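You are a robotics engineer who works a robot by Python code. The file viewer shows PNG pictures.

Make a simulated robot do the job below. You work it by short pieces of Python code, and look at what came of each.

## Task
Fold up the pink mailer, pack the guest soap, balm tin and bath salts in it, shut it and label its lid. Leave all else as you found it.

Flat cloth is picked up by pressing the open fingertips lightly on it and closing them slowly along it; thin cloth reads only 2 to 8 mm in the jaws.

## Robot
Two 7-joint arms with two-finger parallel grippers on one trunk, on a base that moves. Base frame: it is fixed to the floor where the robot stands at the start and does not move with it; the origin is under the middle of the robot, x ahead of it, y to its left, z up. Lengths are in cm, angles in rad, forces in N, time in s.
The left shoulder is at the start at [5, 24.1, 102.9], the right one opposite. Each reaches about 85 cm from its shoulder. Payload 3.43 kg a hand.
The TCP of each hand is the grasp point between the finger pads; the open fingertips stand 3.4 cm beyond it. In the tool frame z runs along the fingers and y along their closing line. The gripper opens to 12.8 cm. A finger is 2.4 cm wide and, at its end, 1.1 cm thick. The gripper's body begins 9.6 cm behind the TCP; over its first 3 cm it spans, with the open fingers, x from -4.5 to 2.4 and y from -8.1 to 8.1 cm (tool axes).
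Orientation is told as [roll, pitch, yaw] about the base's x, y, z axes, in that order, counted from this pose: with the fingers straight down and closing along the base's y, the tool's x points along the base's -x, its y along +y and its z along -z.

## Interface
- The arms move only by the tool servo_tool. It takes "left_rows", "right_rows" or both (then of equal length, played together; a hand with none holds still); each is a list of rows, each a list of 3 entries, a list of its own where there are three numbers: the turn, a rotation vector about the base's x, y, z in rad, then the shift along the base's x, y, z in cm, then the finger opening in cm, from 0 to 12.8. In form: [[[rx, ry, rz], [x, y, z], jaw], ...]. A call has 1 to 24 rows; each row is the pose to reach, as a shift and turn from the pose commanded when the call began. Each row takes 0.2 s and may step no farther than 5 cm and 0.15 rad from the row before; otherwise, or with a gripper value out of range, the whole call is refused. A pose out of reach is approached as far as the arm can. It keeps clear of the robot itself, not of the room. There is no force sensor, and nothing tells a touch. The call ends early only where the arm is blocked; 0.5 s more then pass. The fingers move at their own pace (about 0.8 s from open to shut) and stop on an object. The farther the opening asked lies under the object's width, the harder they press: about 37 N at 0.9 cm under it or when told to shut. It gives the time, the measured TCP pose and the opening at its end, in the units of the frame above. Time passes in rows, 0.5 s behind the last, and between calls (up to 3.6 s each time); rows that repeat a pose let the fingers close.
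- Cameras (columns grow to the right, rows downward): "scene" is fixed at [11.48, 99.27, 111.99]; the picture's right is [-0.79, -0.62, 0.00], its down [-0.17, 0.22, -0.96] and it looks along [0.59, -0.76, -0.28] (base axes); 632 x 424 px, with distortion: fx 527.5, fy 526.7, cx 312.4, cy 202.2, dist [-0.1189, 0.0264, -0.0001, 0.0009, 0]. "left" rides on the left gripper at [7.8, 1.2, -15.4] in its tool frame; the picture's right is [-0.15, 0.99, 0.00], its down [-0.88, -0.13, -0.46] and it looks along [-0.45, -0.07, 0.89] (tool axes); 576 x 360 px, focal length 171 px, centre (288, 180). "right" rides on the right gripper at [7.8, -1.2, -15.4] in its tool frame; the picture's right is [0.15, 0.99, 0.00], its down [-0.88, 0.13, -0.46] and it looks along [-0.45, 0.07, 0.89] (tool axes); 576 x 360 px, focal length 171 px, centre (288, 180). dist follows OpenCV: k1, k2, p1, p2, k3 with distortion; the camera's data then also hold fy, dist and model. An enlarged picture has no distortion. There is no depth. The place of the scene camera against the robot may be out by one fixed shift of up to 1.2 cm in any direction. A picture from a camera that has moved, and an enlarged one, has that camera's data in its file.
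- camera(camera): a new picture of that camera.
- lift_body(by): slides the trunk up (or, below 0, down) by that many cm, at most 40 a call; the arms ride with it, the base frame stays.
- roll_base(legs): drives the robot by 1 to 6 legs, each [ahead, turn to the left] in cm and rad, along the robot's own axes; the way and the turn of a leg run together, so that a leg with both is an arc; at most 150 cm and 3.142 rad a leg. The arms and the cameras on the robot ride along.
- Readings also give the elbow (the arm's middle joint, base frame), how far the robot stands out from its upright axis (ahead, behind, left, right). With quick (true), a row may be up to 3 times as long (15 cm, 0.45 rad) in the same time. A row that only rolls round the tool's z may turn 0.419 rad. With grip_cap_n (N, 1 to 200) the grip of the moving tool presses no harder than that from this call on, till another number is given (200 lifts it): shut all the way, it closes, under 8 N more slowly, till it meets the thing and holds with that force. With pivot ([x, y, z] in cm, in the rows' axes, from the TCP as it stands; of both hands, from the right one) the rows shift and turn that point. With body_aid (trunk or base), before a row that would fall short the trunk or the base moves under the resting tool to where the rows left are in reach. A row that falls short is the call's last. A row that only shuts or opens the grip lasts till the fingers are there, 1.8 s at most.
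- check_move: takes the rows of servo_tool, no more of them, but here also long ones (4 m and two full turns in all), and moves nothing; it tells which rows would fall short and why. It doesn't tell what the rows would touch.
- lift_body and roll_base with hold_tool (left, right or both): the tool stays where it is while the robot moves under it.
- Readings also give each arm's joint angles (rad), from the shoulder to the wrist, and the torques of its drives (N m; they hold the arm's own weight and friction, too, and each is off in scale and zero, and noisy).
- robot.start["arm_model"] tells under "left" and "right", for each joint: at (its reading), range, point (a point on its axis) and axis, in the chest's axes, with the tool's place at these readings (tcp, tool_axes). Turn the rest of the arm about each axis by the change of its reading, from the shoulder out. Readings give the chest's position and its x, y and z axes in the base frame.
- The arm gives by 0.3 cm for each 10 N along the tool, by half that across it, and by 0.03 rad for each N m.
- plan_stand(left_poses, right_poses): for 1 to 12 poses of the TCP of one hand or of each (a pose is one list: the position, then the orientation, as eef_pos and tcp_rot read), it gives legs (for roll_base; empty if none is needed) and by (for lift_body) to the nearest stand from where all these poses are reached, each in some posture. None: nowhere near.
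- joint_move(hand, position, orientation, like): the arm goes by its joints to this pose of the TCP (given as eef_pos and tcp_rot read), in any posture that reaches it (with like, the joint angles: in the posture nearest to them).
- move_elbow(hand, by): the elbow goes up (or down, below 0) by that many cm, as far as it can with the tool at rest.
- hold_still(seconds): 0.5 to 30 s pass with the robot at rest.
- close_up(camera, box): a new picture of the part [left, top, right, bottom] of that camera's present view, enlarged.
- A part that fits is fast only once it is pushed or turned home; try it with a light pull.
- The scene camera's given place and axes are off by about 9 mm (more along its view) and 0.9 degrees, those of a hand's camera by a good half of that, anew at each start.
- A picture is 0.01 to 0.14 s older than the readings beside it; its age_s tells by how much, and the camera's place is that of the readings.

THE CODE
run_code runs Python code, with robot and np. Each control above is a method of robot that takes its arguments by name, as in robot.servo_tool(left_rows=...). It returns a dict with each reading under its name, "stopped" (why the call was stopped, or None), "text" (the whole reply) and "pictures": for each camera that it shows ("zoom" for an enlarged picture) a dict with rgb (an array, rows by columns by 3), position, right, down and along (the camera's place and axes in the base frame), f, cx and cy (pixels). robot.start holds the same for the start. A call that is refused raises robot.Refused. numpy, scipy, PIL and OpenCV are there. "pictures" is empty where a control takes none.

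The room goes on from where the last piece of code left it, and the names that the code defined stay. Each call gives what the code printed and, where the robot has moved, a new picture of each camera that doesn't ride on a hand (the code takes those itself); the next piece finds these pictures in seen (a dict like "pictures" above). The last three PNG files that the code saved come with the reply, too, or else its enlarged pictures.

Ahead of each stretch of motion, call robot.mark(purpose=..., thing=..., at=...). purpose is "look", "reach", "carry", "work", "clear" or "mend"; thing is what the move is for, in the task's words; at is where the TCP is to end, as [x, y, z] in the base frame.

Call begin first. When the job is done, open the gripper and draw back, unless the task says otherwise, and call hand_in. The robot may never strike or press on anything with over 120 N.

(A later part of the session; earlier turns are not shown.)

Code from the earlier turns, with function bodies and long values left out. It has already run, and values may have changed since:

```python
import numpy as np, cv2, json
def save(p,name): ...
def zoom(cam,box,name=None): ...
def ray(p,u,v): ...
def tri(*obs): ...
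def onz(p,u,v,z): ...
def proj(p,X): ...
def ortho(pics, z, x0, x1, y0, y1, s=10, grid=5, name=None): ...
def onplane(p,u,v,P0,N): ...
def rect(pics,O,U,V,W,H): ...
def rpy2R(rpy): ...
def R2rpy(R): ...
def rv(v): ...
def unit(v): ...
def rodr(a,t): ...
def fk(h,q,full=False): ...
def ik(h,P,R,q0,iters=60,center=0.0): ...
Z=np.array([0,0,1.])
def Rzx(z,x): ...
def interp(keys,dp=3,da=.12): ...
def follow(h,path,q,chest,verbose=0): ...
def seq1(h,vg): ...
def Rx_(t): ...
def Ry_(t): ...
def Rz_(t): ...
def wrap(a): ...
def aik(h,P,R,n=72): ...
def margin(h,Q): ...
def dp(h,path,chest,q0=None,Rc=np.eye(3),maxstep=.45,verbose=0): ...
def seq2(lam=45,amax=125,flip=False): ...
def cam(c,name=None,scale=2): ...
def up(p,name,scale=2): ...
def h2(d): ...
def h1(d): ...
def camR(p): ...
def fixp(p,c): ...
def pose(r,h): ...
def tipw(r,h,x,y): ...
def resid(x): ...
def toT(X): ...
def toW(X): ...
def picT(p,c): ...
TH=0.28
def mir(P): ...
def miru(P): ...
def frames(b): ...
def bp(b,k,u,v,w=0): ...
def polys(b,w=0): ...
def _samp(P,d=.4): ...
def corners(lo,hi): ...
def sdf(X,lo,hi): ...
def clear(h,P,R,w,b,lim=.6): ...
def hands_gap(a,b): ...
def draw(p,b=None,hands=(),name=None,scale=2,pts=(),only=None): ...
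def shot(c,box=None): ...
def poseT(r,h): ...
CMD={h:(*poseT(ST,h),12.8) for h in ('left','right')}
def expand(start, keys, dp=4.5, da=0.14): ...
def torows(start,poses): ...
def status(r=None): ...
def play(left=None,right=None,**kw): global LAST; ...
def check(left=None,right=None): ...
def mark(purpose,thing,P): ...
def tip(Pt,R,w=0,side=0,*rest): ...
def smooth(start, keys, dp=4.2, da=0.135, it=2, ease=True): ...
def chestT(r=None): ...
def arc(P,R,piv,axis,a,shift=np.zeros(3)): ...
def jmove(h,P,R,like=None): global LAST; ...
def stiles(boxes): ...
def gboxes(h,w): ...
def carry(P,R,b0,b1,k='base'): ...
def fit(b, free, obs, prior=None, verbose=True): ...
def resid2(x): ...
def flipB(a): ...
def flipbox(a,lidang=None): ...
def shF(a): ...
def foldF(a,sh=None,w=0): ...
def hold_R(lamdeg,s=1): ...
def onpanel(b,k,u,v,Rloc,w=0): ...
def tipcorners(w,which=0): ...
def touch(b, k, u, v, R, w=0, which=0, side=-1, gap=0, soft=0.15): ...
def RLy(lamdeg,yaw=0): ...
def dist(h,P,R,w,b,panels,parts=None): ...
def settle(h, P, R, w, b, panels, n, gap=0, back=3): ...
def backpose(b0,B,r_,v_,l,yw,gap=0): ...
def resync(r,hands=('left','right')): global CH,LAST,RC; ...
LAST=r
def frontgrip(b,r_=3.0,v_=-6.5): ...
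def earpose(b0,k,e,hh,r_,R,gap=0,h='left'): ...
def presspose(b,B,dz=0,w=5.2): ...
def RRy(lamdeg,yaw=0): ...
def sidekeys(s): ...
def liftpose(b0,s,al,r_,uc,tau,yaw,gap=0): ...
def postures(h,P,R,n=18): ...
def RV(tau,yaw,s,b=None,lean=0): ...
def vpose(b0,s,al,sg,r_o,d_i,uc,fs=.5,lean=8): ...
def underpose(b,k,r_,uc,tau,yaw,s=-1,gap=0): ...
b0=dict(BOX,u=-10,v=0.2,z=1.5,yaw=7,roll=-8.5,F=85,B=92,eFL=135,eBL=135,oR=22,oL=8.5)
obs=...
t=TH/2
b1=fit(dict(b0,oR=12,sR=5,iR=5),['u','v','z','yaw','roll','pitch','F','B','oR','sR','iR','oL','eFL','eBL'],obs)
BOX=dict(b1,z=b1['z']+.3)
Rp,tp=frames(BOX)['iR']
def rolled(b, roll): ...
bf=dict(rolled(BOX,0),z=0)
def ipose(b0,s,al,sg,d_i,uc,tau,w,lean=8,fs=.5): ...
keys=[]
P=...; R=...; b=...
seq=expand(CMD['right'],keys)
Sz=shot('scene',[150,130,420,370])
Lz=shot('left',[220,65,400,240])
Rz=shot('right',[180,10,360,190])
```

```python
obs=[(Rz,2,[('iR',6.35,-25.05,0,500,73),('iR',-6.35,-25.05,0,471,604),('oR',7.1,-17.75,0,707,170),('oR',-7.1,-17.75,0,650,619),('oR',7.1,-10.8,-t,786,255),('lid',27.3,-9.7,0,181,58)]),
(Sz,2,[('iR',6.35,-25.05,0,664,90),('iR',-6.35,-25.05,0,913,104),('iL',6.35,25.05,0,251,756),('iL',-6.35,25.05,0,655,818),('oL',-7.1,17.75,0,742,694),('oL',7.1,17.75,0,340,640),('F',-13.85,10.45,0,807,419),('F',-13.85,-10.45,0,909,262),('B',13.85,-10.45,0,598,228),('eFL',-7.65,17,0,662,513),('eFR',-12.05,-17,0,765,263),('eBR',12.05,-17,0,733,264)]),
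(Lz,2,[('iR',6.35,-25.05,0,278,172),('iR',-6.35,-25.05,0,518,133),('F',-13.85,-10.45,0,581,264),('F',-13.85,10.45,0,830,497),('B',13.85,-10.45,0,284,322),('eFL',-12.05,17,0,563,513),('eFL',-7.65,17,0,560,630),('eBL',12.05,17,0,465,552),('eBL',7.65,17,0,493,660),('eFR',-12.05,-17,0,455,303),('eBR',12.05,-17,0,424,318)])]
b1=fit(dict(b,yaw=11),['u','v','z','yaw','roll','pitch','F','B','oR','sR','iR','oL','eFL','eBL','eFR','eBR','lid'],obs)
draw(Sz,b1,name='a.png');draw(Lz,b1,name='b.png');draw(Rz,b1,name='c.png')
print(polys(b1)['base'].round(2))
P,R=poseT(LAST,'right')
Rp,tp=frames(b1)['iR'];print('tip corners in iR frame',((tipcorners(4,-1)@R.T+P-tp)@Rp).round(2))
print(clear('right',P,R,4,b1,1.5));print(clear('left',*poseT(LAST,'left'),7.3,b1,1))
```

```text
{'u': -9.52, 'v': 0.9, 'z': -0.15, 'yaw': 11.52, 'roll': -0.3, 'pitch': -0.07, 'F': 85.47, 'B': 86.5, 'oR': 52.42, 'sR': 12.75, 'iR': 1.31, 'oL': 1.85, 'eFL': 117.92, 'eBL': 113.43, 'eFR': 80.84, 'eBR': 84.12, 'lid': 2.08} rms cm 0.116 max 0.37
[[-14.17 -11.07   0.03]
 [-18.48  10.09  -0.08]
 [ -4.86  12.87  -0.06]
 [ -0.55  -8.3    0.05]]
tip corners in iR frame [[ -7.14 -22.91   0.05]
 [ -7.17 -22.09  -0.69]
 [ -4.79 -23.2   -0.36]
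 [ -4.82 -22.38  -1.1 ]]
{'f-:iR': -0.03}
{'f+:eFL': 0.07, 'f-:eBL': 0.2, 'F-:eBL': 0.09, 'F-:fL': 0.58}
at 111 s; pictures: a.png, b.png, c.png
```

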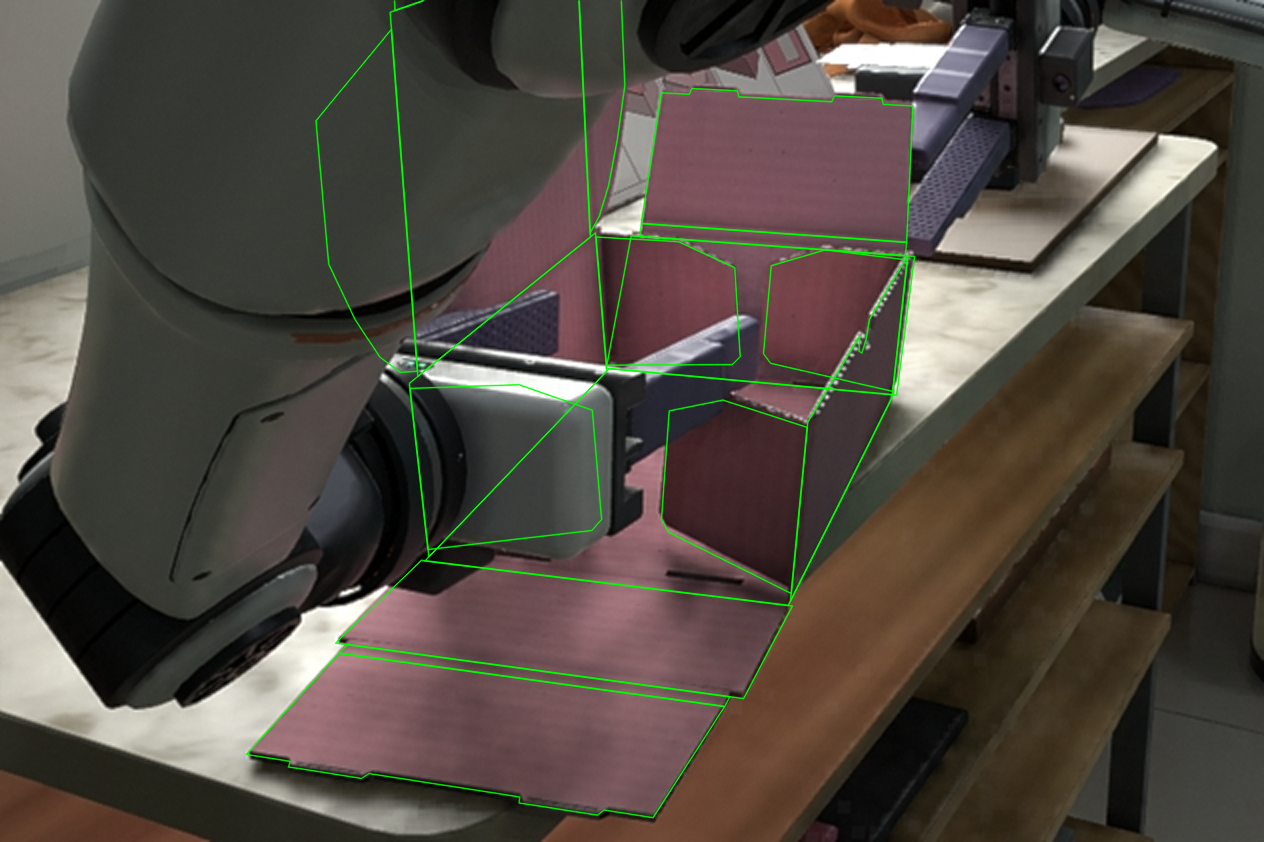

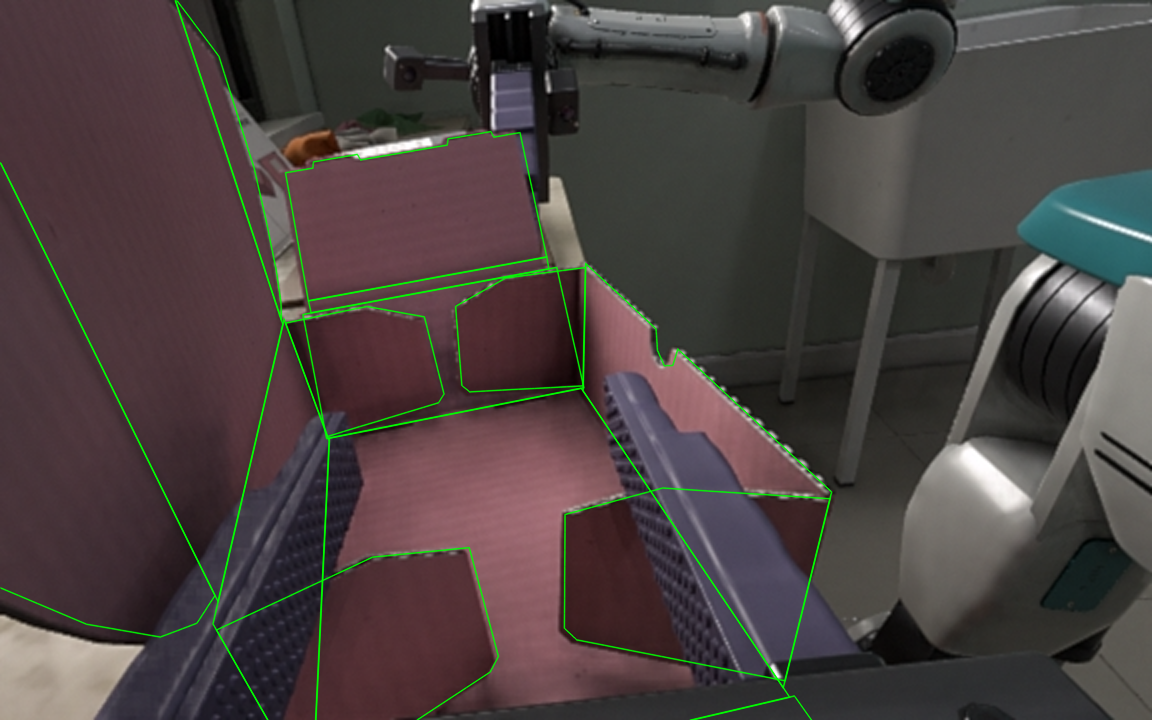

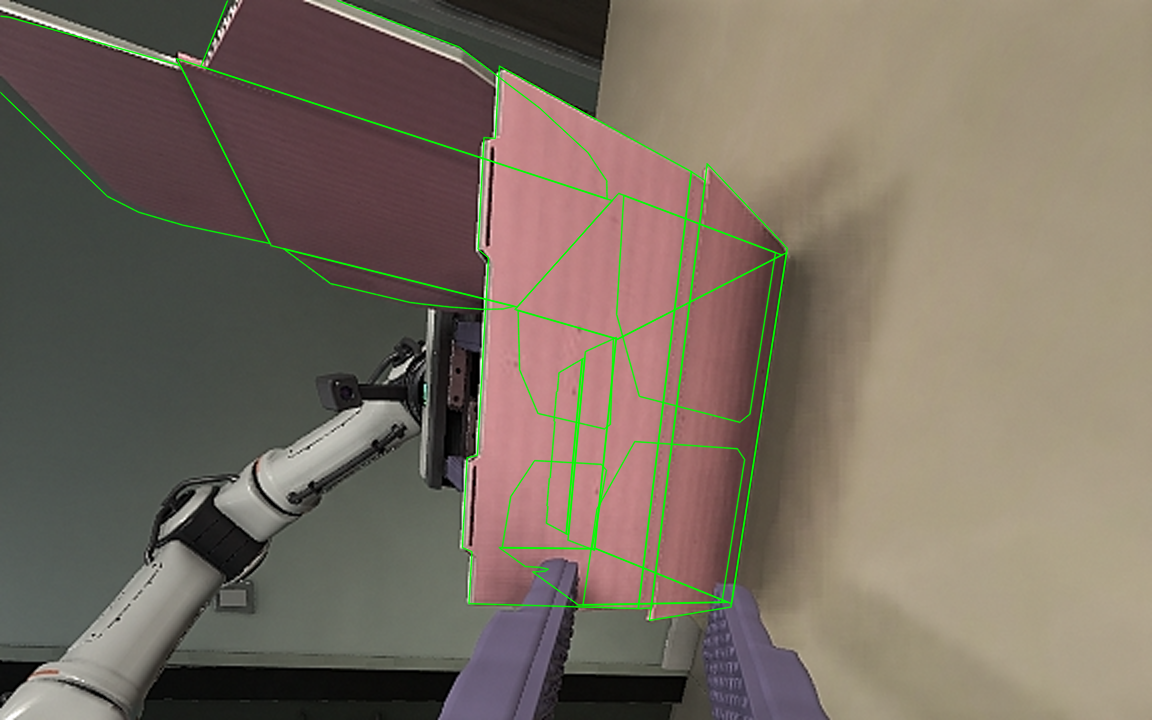

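```python
BOX=dict(b1,z=0,roll=0,pitch=0,oL=0)
keys=[]
for al,sg,d,uc,tau,w,lean in [(45,11,4.9,-5.6,19,4,11),(42,10,5.5,-4.6,19,4.3,9),(44,10,5.9,-3.9,19,4.6,8)]:
    P,R,w,b=ipose(BOX,-1,al,sg,d,uc,tau,w,lean,fs=.8);keys.append((P,R,w,1));print(P.round(2),clear('right',P,R,w,b,1.2))
sr=expand(CMD['right'],keys)
Pl,Rl,wl=CMD['left'];kl=[(Pl+np.array([-.15,1.6,0]),Rl,6.5,4)];sl=expand(CMD['left'],kl)
print(clear('left',kl[0][0]+Z*.35,Rl,6.5,dict(BOX,eFL=94,eBL=85),1))
sr=[CMD['right']]*2+sr
check(sl,sr)
mark('mend','pink mailer, right side wall',keys[-1][0])
print(play(sl,sr));status()
Sz=shot('scene',[150,130,420,370]);Lz=shot('left',[220,65,400,240]);Rz=shot('right',[180,10,360,190])
b=dict(b,eFL=94,eBL=85)
draw(Sz,b,name='a.png');draw(Lz,b,name='b.png');draw(Rz,b,name='c.png')
```

```text
[-10.99 -23.18   7.73] {'f-:iR': 0.05}
[ -9.7  -23.88   7.56] {'f-:iR': 0.03}
[ -8.97 -23.68   8.05] {'f-:iR': 0.03}
{'f+:eFL': -0.26, 'f-:eBL': -0.02, 'F-:eBL': -0.13}
left 4 rows: every row is in reach
right 5 rows: every row is in reach
True
left P [-10.86  11.14   7.84] err [0.17 0.09 0.19] [-0.003  0.002  0.004] w 6.52 q [ 0.98  1.08 -1.78  1.5   0.05  1.08 -2.36] m 0.64
right P [ -8.97 -23.5    8.07] err [-0.    0.18  0.02] [ 0.001  0.005 -0.002] w 4.58 q [ 0.12  0.44  0.06  1.58 -1.44  1.7   0.08] m 0.31
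at 113 s; pictures: scene, a.png, b.png, c.png
```

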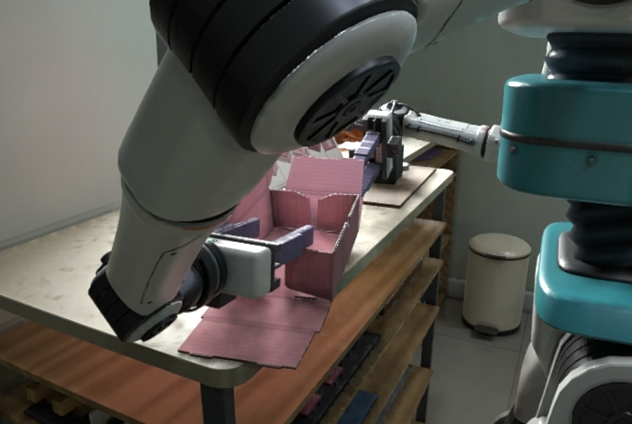

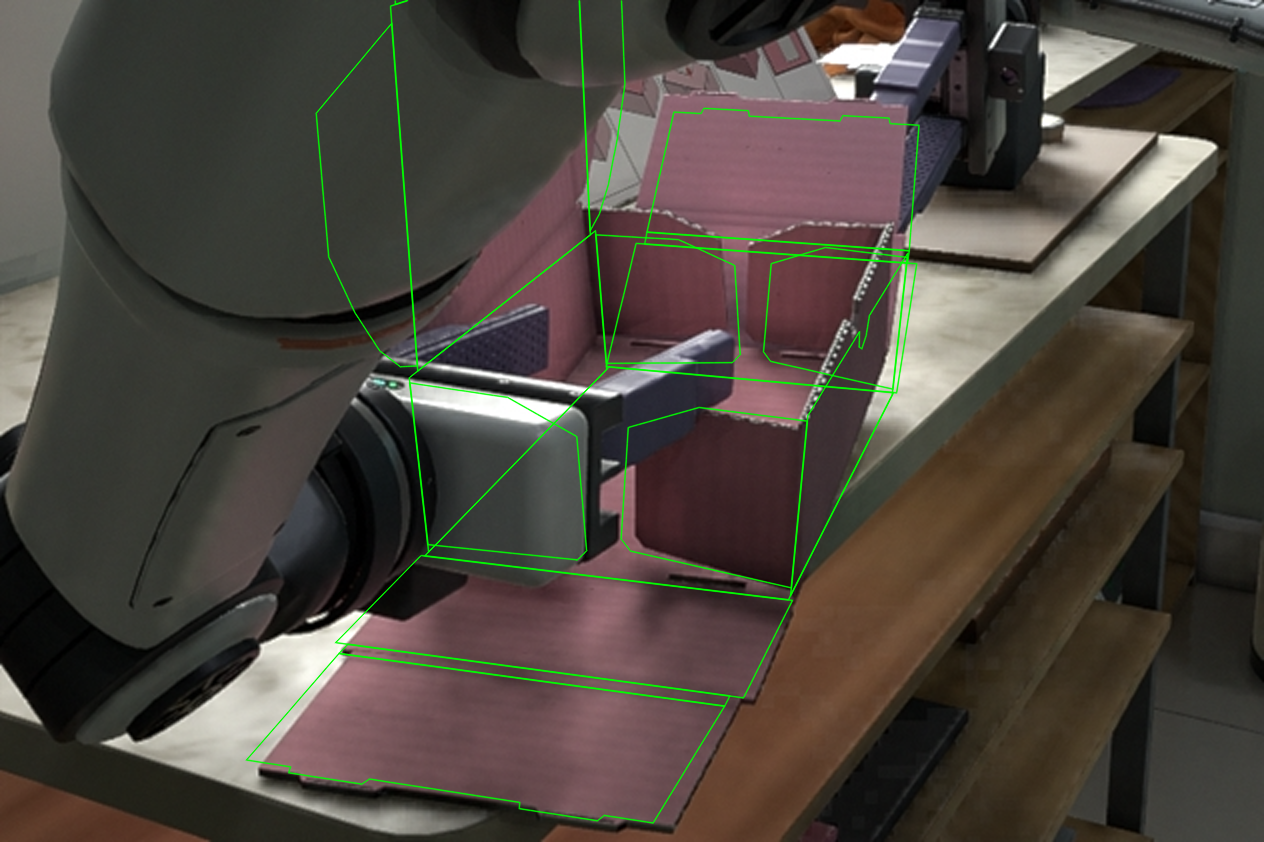

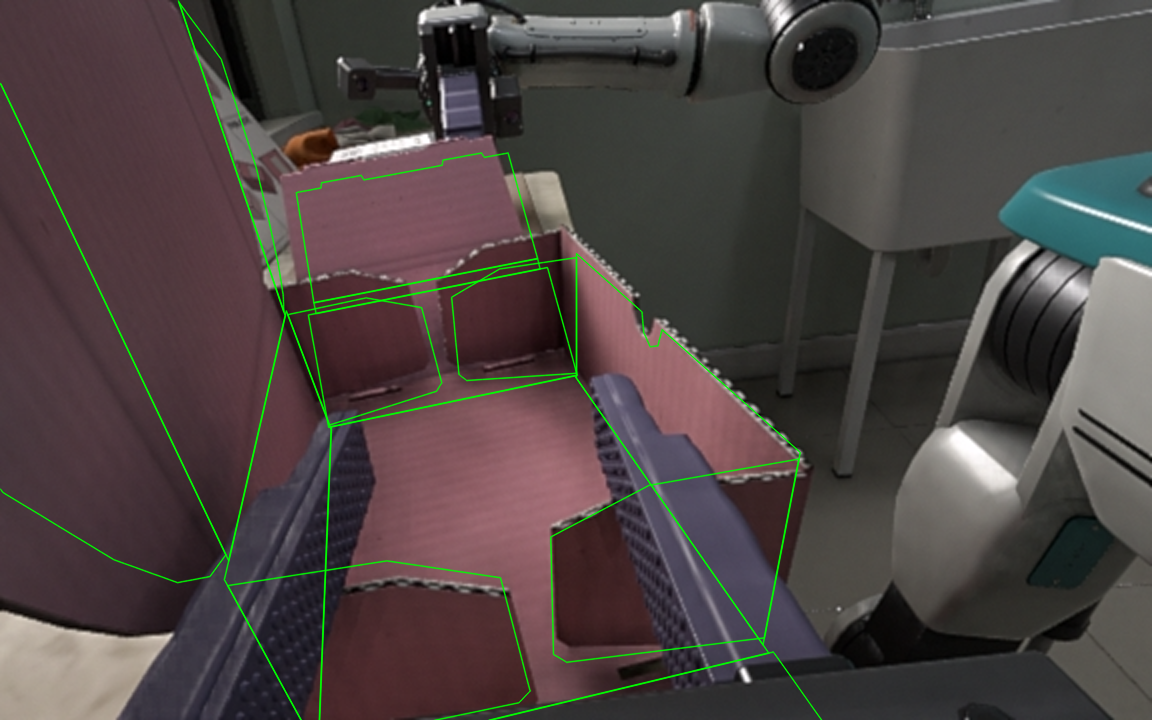

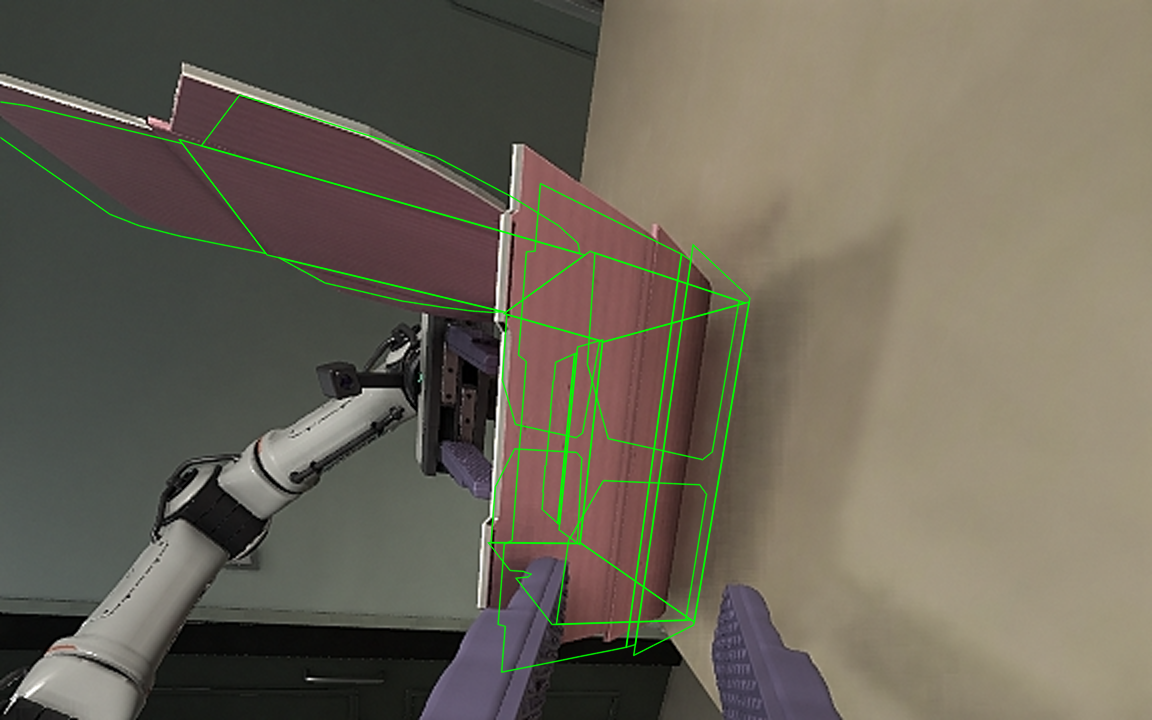

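```python
obs=[(Rz,2,[('iR',6.35,-25.05,0,518,146),('oR',7.1,-17.75,0,656,226),('oR',-7.1,-17.75,0,608,640),('oR',7.1,-10.8,-t,710,283),('oR',-7.1,-10.8,-t,668,615),('lid',27.3,-9.7,0,152,122),('fR',24.7,-15.7,0,184,68)]),
(Sz,2,[('iR',6.35,-25.05,0,664,95),('iR',-6.35,-25.05,0,907,106),('iL',6.35,25.05,0,260,770),('iL',-6.35,25.05,0,673,828),('oL',-7.1,17.75,0,753,700),('oL',7.1,17.75,0,342,652),('F',-13.85,10.45,0,803,423),('F',-13.85,-10.45,0,889,225),('B',13.85,-10.45,0,580,206),('eFL',-7.65,17,0,636,535),('eFR',-12.05,-17,0,749,243),('eBR',12.05,-17,0,720,238)]),
(Lz,2,[('iR',6.35,-25.05,0,280,175),('iR',-6.35,-25.05,0,491,138),('F',-13.85,-10.45,0,563,229),('F',-13.85,10.45,0,808,470),('B',13.85,-10.45,0,266,287),('eFL',-12.05,17,0,552,528),('eFL',-7.65,17,0,556,632),('eBL',12.05,17,0,508,591),('eFR',-12.05,-17,0,438,276),('eBR',12.05,-17,0,409,284)])]
b1=fit(dict(b,roll=-4,z=.7),['u','v','z','yaw','roll','pitch','F','B','oR','sR','iR','oL','eFL','eBL','eFR','eBR','lid'],obs)
draw(Sz,b1,name='a.png');draw(Lz,b1,name='b.png');draw(Rz,b1,name='c.png')
print(polys(b1)['base'].round(2))
P,R=poseT(LAST,'right')
Rp,tp=frames(b1)['iR'];print('tip corners in iR frame',((tipcorners(4.6,-1)@R.T+P-tp)@Rp).round(2))
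print(clear('right',P,R,4.6,b1,1.5));print(clear('left',*poseT(LAST,'left'),6.5,b1,1))
```

```text
{'u': -9.53, 'v': 1.25, 'z': 0.68, 'yaw': 13.07, 'roll': -4.27, 'pitch': 0.09, 'F': 88.13, 'B': 85.87, 'oR': 36.61, 'sR': 7.76, 'iR': 0.17, 'oL': 4.9, 'eFL': 106.23, 'eBL': 87.2, 'eFR': 82.4, 'eBR': 85.39, 'lid': 1.48} rms cm 0.091 max 0.27
[[-1.386e+01 -1.081e+01  1.640e+00]
 [-1.874e+01  1.017e+01  3.000e-02]
 [-5.200e+00  1.331e+01  1.000e-02]
 [-3.200e-01 -7.670e+00  1.620e+00]]
tip corners in iR frame [[ -5.65 -23.2   -0.21]
 [ -5.66 -22.65  -1.16]
 [ -3.28 -23.53  -0.43]
 [ -3.29 -22.98  -1.38]]
{'f-:iR': 0.12}
{'f+:eFL': -0.23, 'f-:eBL': 0.6, 'F-:eBL': -0.11, 'F-:fL': 0.72}
at 113 s; pictures: a.png, b.png, c.png
```

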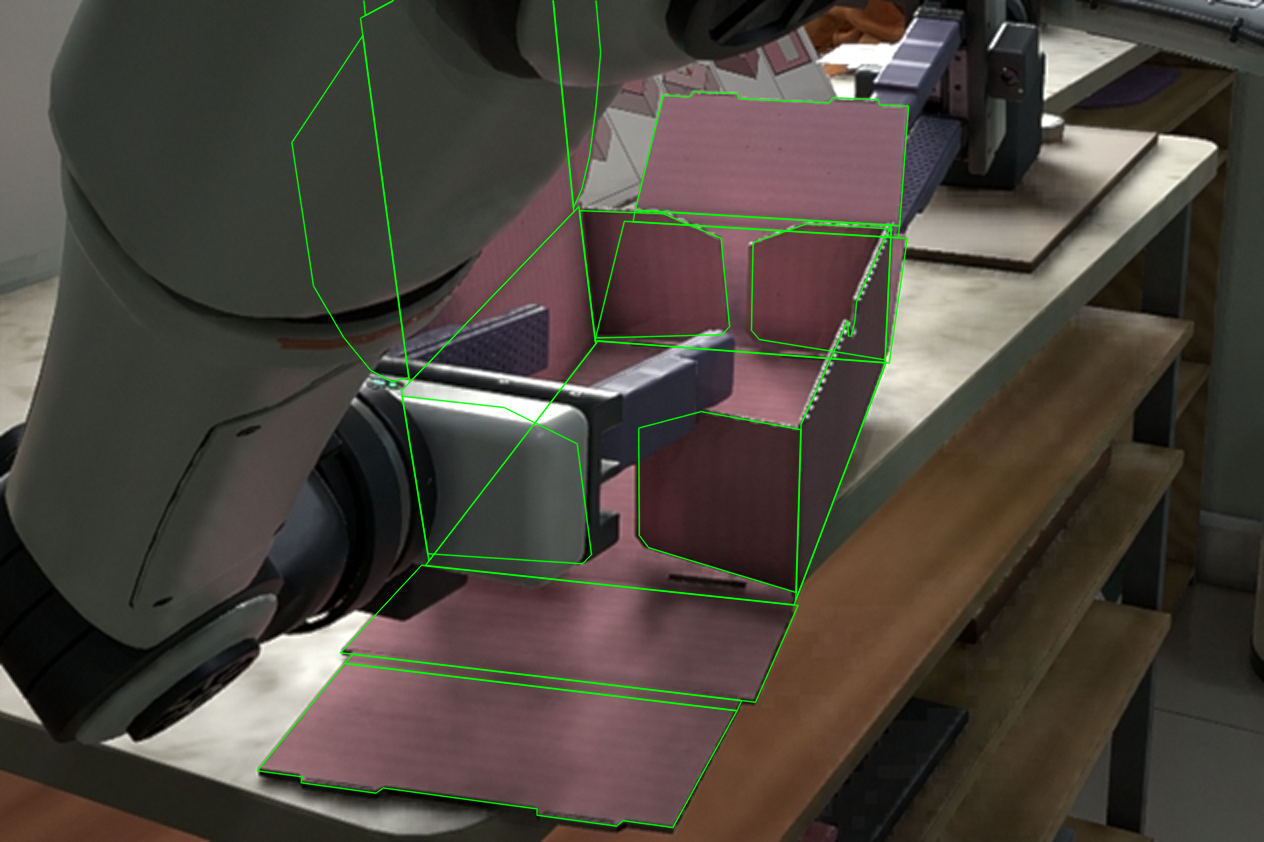

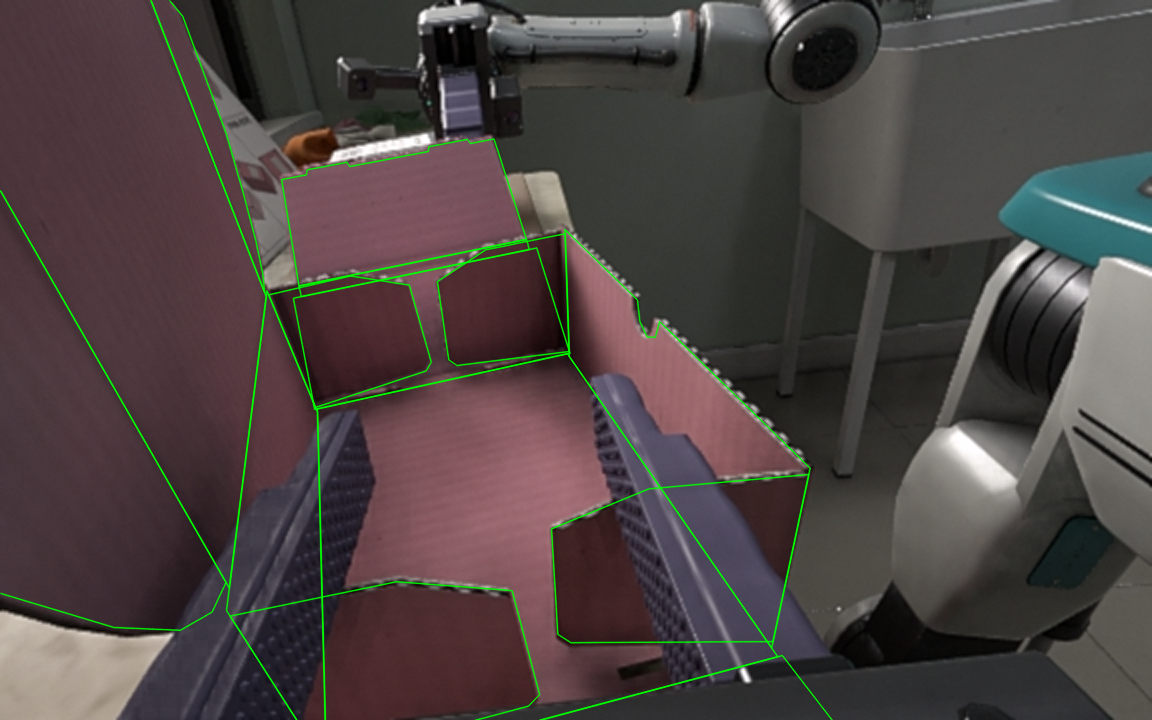

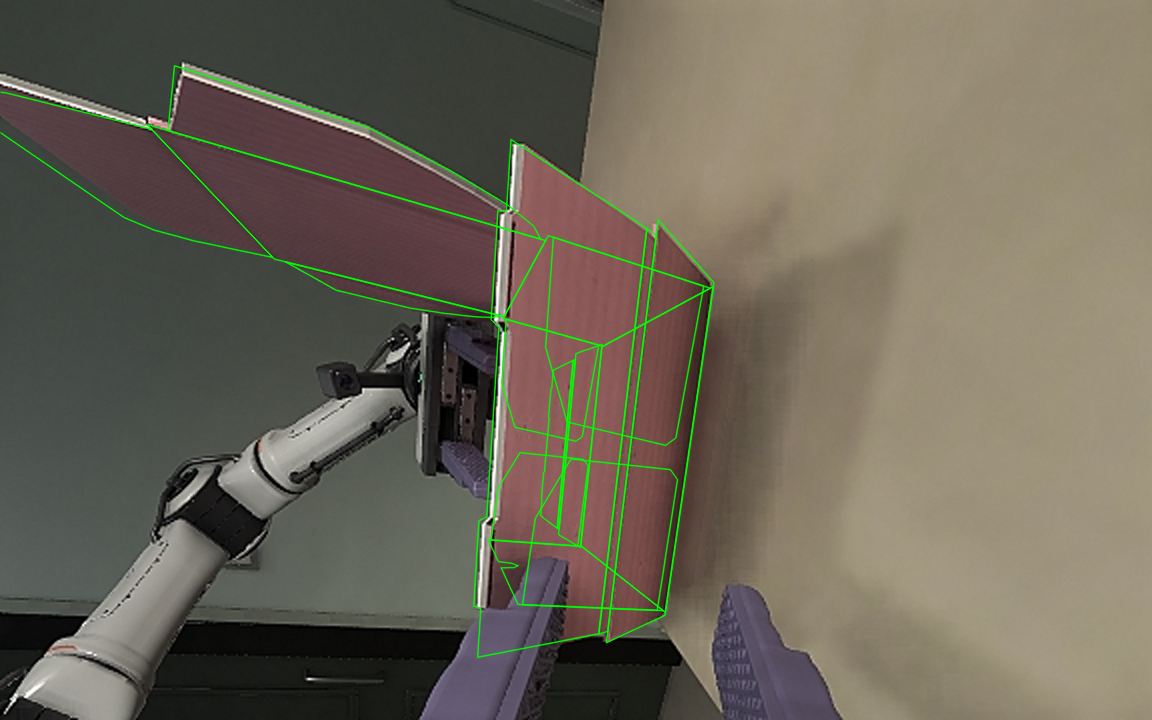

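```python
BOX=dict(rolled(b1,0),z=0,eFL=100,eBL=86,eFR=89,eBR=89)
print({k:round(float(BOX[k]),2) for k in ('u','v','yaw')})
def vpose2(b0,s,al,s1,s2,r_o,d_i,uc,lean=8,gap_o=0,dw=0):
    o,st_,i=sidekeys(s);b=dict(b0,**{o:al,st_:s1,i:s2})
    O=bp(b,o,uc,s*(10.8+r_o),-TH/2-gap_o);I=bp(b,i,uc,s*(18.4+d_i),-TH/2)
    Rb=frames(b)['base'][0];d=(I-O)@Rb;tau=np.degrees(np.arctan2(-s*d[1],d[2]));R=RV(tau,0,s,b0,lean)
    return (O+I)/2-3.4*R[:,2],R,float(np.linalg.norm(I-O))+dw,tau,b
keysA=[]
for al,sg,d,uc,tau,w in [(50,12,4.9,-4.5,19,5),(62,15,4.75,-4.5,19,6),(74,18,4.6,-4.5,19,7),(85,22,4.4,-4.5,19,8)]:
    P,R,w,b=ipose(BOX,-1,al,sg,d,uc,tau,w,8,fs=.85);keysA.append((P,R,w,1));print(al,sg,P.round(2),clear('right',P,R,w,b,1.5))
keysB=[]
for al,s1,s2,r_o,d,g in [(89,28,4,2.9,4.2,.8),(89,38,7,2.9,4.15,.6),(89,50,10,2.9,4.1,.5),(89,62,13,2.9,4.05,.4),(89,72,18,2.9,4,.3),(89,80,28,2.9,4,.2),(89,84,42,2.9,4,.1),(89,85,58,2.9,4,0),(89,85,73,2.9,4,0),(89,85,85,2.9,4,0),(90,90,90,2.9,4,0)]:
    P,R,w,tau,b=vpose2(BOX,-1,al,s1,s2,r_o,d,-4.5,8,g);keysB.append((P,R,w,1));print(al,s1,s2,P.round(2),round(w,2),round(tau),clear('right',P,R,w,b,1.0),polys(b)['iR'][:,2].min().round(2))
seq=expand(CMD['right'],keysA+keysB);check(right=seq)
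```

```text
{'u': -9.52, 'v': 1.22, 'yaw': 13.07}
50 12 [ -9.27 -21.84   8.01] {'f-:iR': 0.03}
62 15 [ -9.81 -19.51   8.84] {'f-:iR': 0.06}
74 18 [-10.4  -16.99   9.12] {'f-:iR': 0.06}
85 22 [-10.98 -14.47   8.76] {'f-:iR': 0.04}
89 28 4 [-11.35 -12.89   8.39] 8.91 21 {'f+:oR': 0.67, 'f-:iR': -0.08} 7.67
89 38 7 [-11.5  -12.26   8.37] 8.57 27 {'f+:eFR': 0.83, 'f+:oR': 0.48, 'f-:iR': -0.1} 7.61
89 50 10 [-11.64 -11.63   8.26] 8.09 34 {'f+:eFR': 0.74, 'f+:oR': 0.4, 'f-:iR': -0.12} 7.52
89 62 13 [-11.77 -11.09   8.05] 7.45 41 {'f+:eFR': 0.65, 'f+:oR': 0.32, 'f-:iR': -0.1} 7.4
89 72 18 [-11.87 -10.67   7.77] 6.7 48 {'f+:eFR': 0.57, 'f+:oR': 0.24, 'f-:iR': -0.07} 7.3
89 80 28 [-11.96 -10.29   7.42] 5.72 57 {'f+:eFR': 0.49, 'f+:oR': 0.17, 'f-:iR': -0.07} 5.18
89 84 42 [-12.01 -10.07   7.06] 4.61 65 {'f-:F': 0.99, 'f+:eFR': 0.41, 'f+:oR': 0.1, 'f-:iR': -0.06} 3.18
89 85 58 [-12.02 -10.01   6.77] 3.45 72 {'f-:F': 0.88, 'f+:eFR': 0.33, 'f+:oR': 0.01, 'f-:iR': -0.04} 1.68
89 85 73 [-12.   -10.1    6.58] 2.46 78 {'f-:F': 0.81, 'F-:F': 0.79, 'f+:eFR': 0.34, 'f+:oR': 0.01, 'F+:oR': 0.75, 'f+:sR': 0.74, 'f-:sR': 0.79, 'F+:sR': 0.75, 'F-:sR': 0.81, 'f-:iR': -0.03, 'F-:iR': 0.81} 0.76
89 85 85 [-11.96 -10.27   6.48] 1.63 82 {'f-:F': 0.78, 'F-:F': 0.69, 'f+:eFR': 0.35, 'f-:eFR': 0.47, 'F+:eFR': 0.97, 'F-:eFR': 0.59, 'f+:oR': 0.0, 'f-:oR': 0.88, 'F+:oR': 0.48, 'F-:oR': 0.88, 'f+:sR': 0.48, 'f-:sR': 0.23, 'F+:sR': 0.48, 'F-:sR': 0.24, 'f-:iR': -0.01, 'F-:iR': 0.24} 0.33
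90 90 90 [-11.96 -10.29   6.43] 0.93 87 {'f-:F': 0.76, 'F+:F': 0.92, 'F-:F': 0.66, 'f+:eFR': 0.3, 'f-:eFR': 0.12, 'F+:eFR': 0.62, 'F-:eFR': 0.29, 'f+:oR': 0.0, 'f-:oR': 0.43, 'F+:oR': 0.22, 'F-:oR': 0.44, 'f+:sR': 0.22, 'f-:sR': -0.21, 'F+:sR': 0.22, 'F-:sR': -0.06, 'f+:iR': 0.64, 'f-:iR': -0.21, 'F+:iR': 0.87, 'F-:iR': -0.06} 0.14
right 17 rows: every row is in reach
at 113 s; pictures: scene
```

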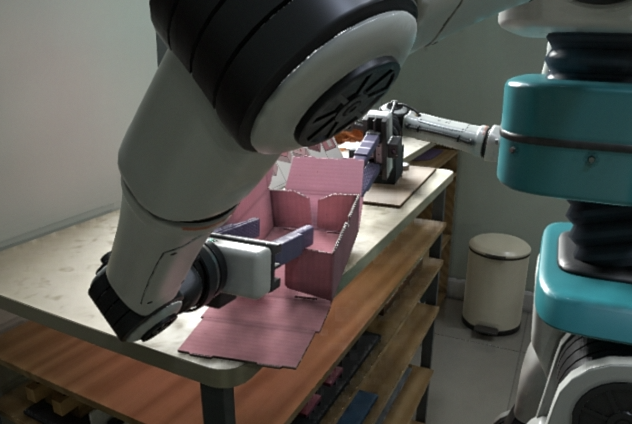

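```python
seq=expand(CMD['right'],[k[:3]+(2,) if i==0 else k for i,k in enumerate(keysA)]+keysB[:2])
mark('work','pink mailer, right side wall',seq[-1][0])
print(play(right=seq));status()
Sz=shot('scene',[150,130,420,370]);Lz=shot('left',[220,65,400,240]);Rz=shot('right',[150,10,400,220])
b=dict(BOX,oR=89,sR=38,iR=7)
draw(Sz,b,name='a.png');draw(Lz,b,name='b.png');draw(Rz,b,name='c.png')
```

```text
True
left P [-10.91  11.17   7.8 ] err [0.12 0.12 0.15] [-0.001 -0.001  0.002] w 6.51 q [ 0.98  1.09 -1.78  1.5   0.04  1.08 -2.36] m 0.64
right P [-11.5  -12.31   8.48] err [-0.   -0.05  0.11] [0.004 0.004 0.   ] w 8.61 q [ 0.11  0.34 -0.16  1.86 -1.7   1.54  0.31] m 0.47
at 115 s; pictures: scene, a.png, b.png, c.png
```

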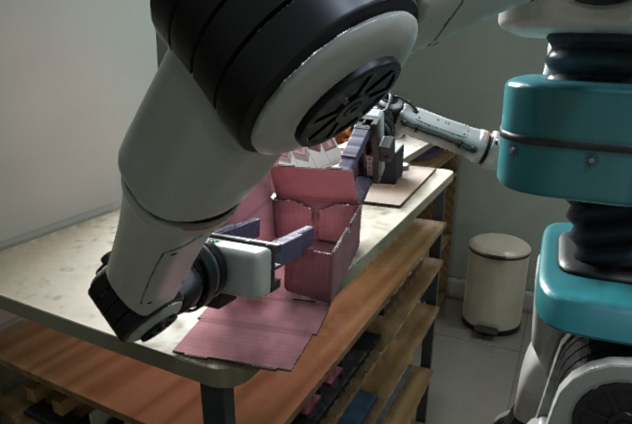

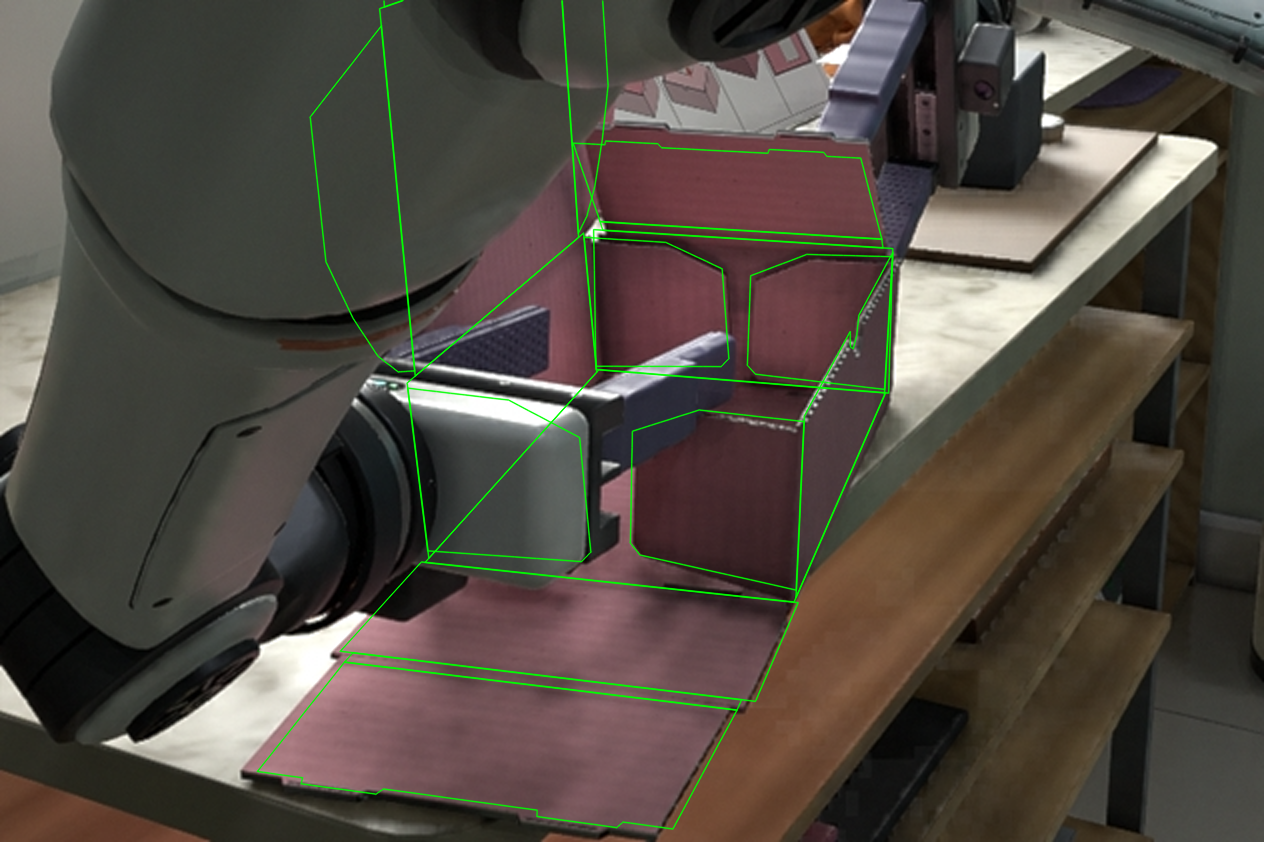

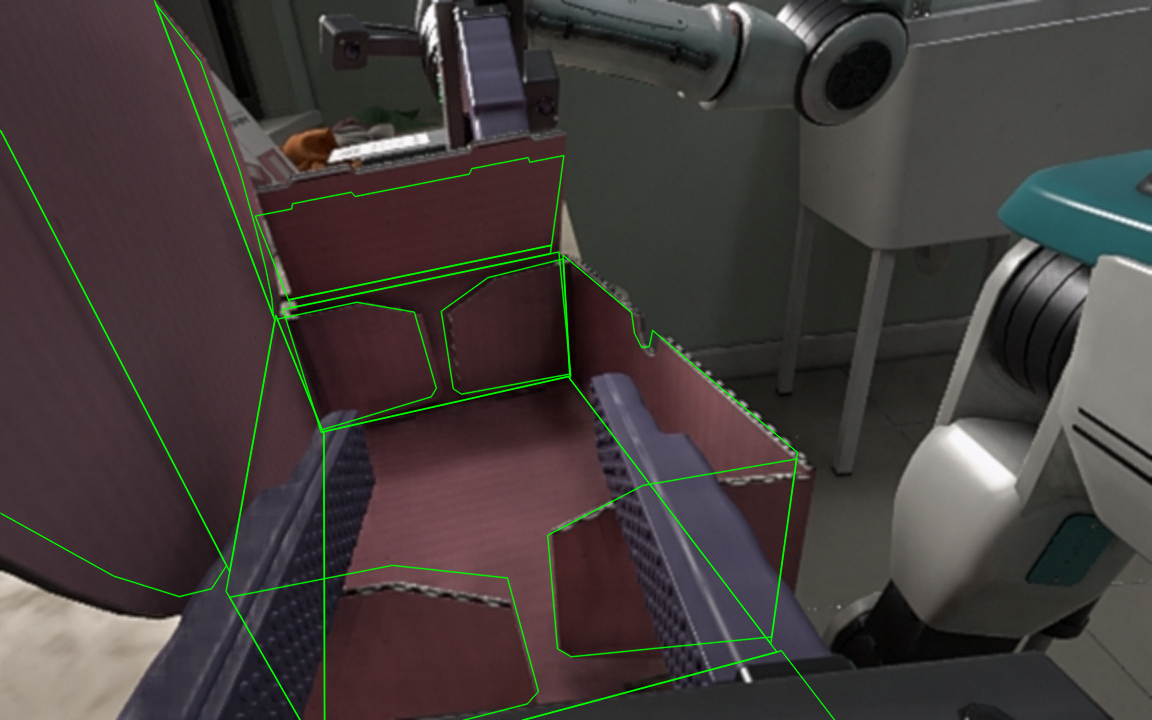

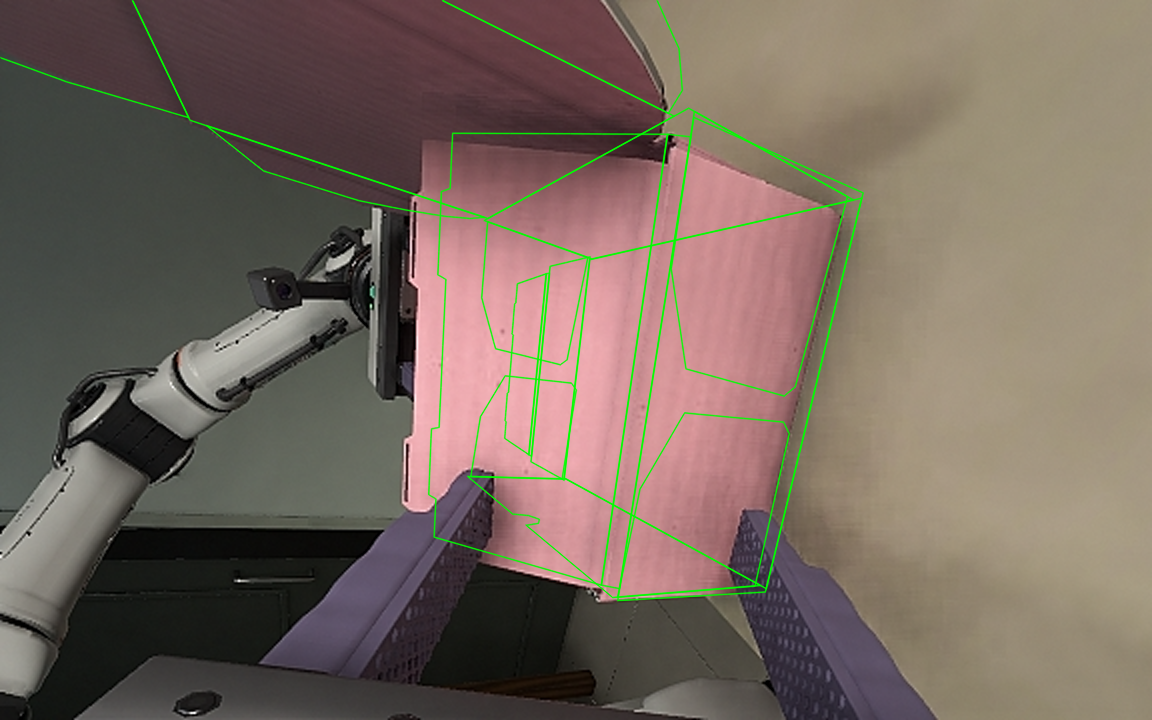

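```python
obs=[(Rz,2,[('iR',6.35,-25.05,-t,423,141),('oR',7.1,-17.75,-t,676,146),('oR',-7.1,-17.75,-t,598,601),('oR',7.1,-10.8,-t,839,211),('iR',6.65,-18.4,-t,664,161),('iR',-4.8,-25.35,-t,405,508),('iR',-2.45,-25.35,-t,405,440),('iR',2.45,-25.35,-t,408,280)]),
(Sz,2,[('iR',-6.35,-25.05,0,868,139),('iL',6.35,25.05,0,242,774),('iL',-6.35,25.05,0,656,835),('oL',-7.1,17.75,0,745,708),('oL',7.1,17.75,0,332,656),('F',-13.85,10.45,0,798,427),('F',-13.85,-10.45,0,896,258),('eFL',-7.65,17,0,634,537),('eFR',-12.05,-17,0,753,277)]),
(Lz,2,[('iR',6.35,-25.05,0,255,192),('iR',-6.35,-25.05,0,565,132),('F',-13.85,-10.45,0,566,257),('F',-13.85,10.45,0,812,471),('B',13.85,-10.45,0,280,318),('eFL',-12.05,17,0,550,531),('eBL',12.05,17,0,510,604),('eFR',-12.05,-17,0,450,313),('eBR',12.05,-17,0,420,316)])]
b1=fit(b,['u','v','z','yaw','roll','pitch','F','B','oR','sR','iR','oL','eFL','eBL'],obs)
draw(Sz,b1,name='a.png');draw(Lz,b1,name='b.png');draw(Rz,b1,name='c.png')
print(polys(b1)['base'].round(2))
P,R=poseT(LAST,'right')
Rp,tp=frames(b1)['iR'];print('tip corners in iR frame',((tipcorners(8.6,-1)@R.T+P-tp)@Rp).round(2))
print(clear('right',P,R,8.6,b1,1.5));print(clear('left',*poseT(LAST,'left'),6.5,b1,1))
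```

```text
{'u': -9.9, 'v': 1.89, 'z': 0.05, 'yaw': 12.05, 'roll': -0.08, 'pitch': 0.05, 'F': 88.77, 'B': 84.96, 'oR': 91.17, 'sR': 82.55, 'iR': -57.4, 'oL': 1.07, 'eFL': 107.75, 'eBL': 82.77} rms cm 0.104 max 0.37
[[-14.44 -10.12   0.21]
 [-18.95  11.     0.18]
 [ -5.35  13.9    0.17]
 [ -0.84  -7.22   0.19]]
tip corners in iR frame [[ -5.35 -23.34  -0.22]
 [ -5.34 -22.24  -0.22]
 [ -2.97 -23.36  -0.51]
 [ -2.96 -22.26  -0.51]]
{'f+:oR': 1.45, 'f-:iR': 0.1}
{'f+:eFL': -0.28, 'f-:eBL': 0.98, 'F-:eBL': -0.29}
at 115 s; pictures: a.png, b.png, c.png
```

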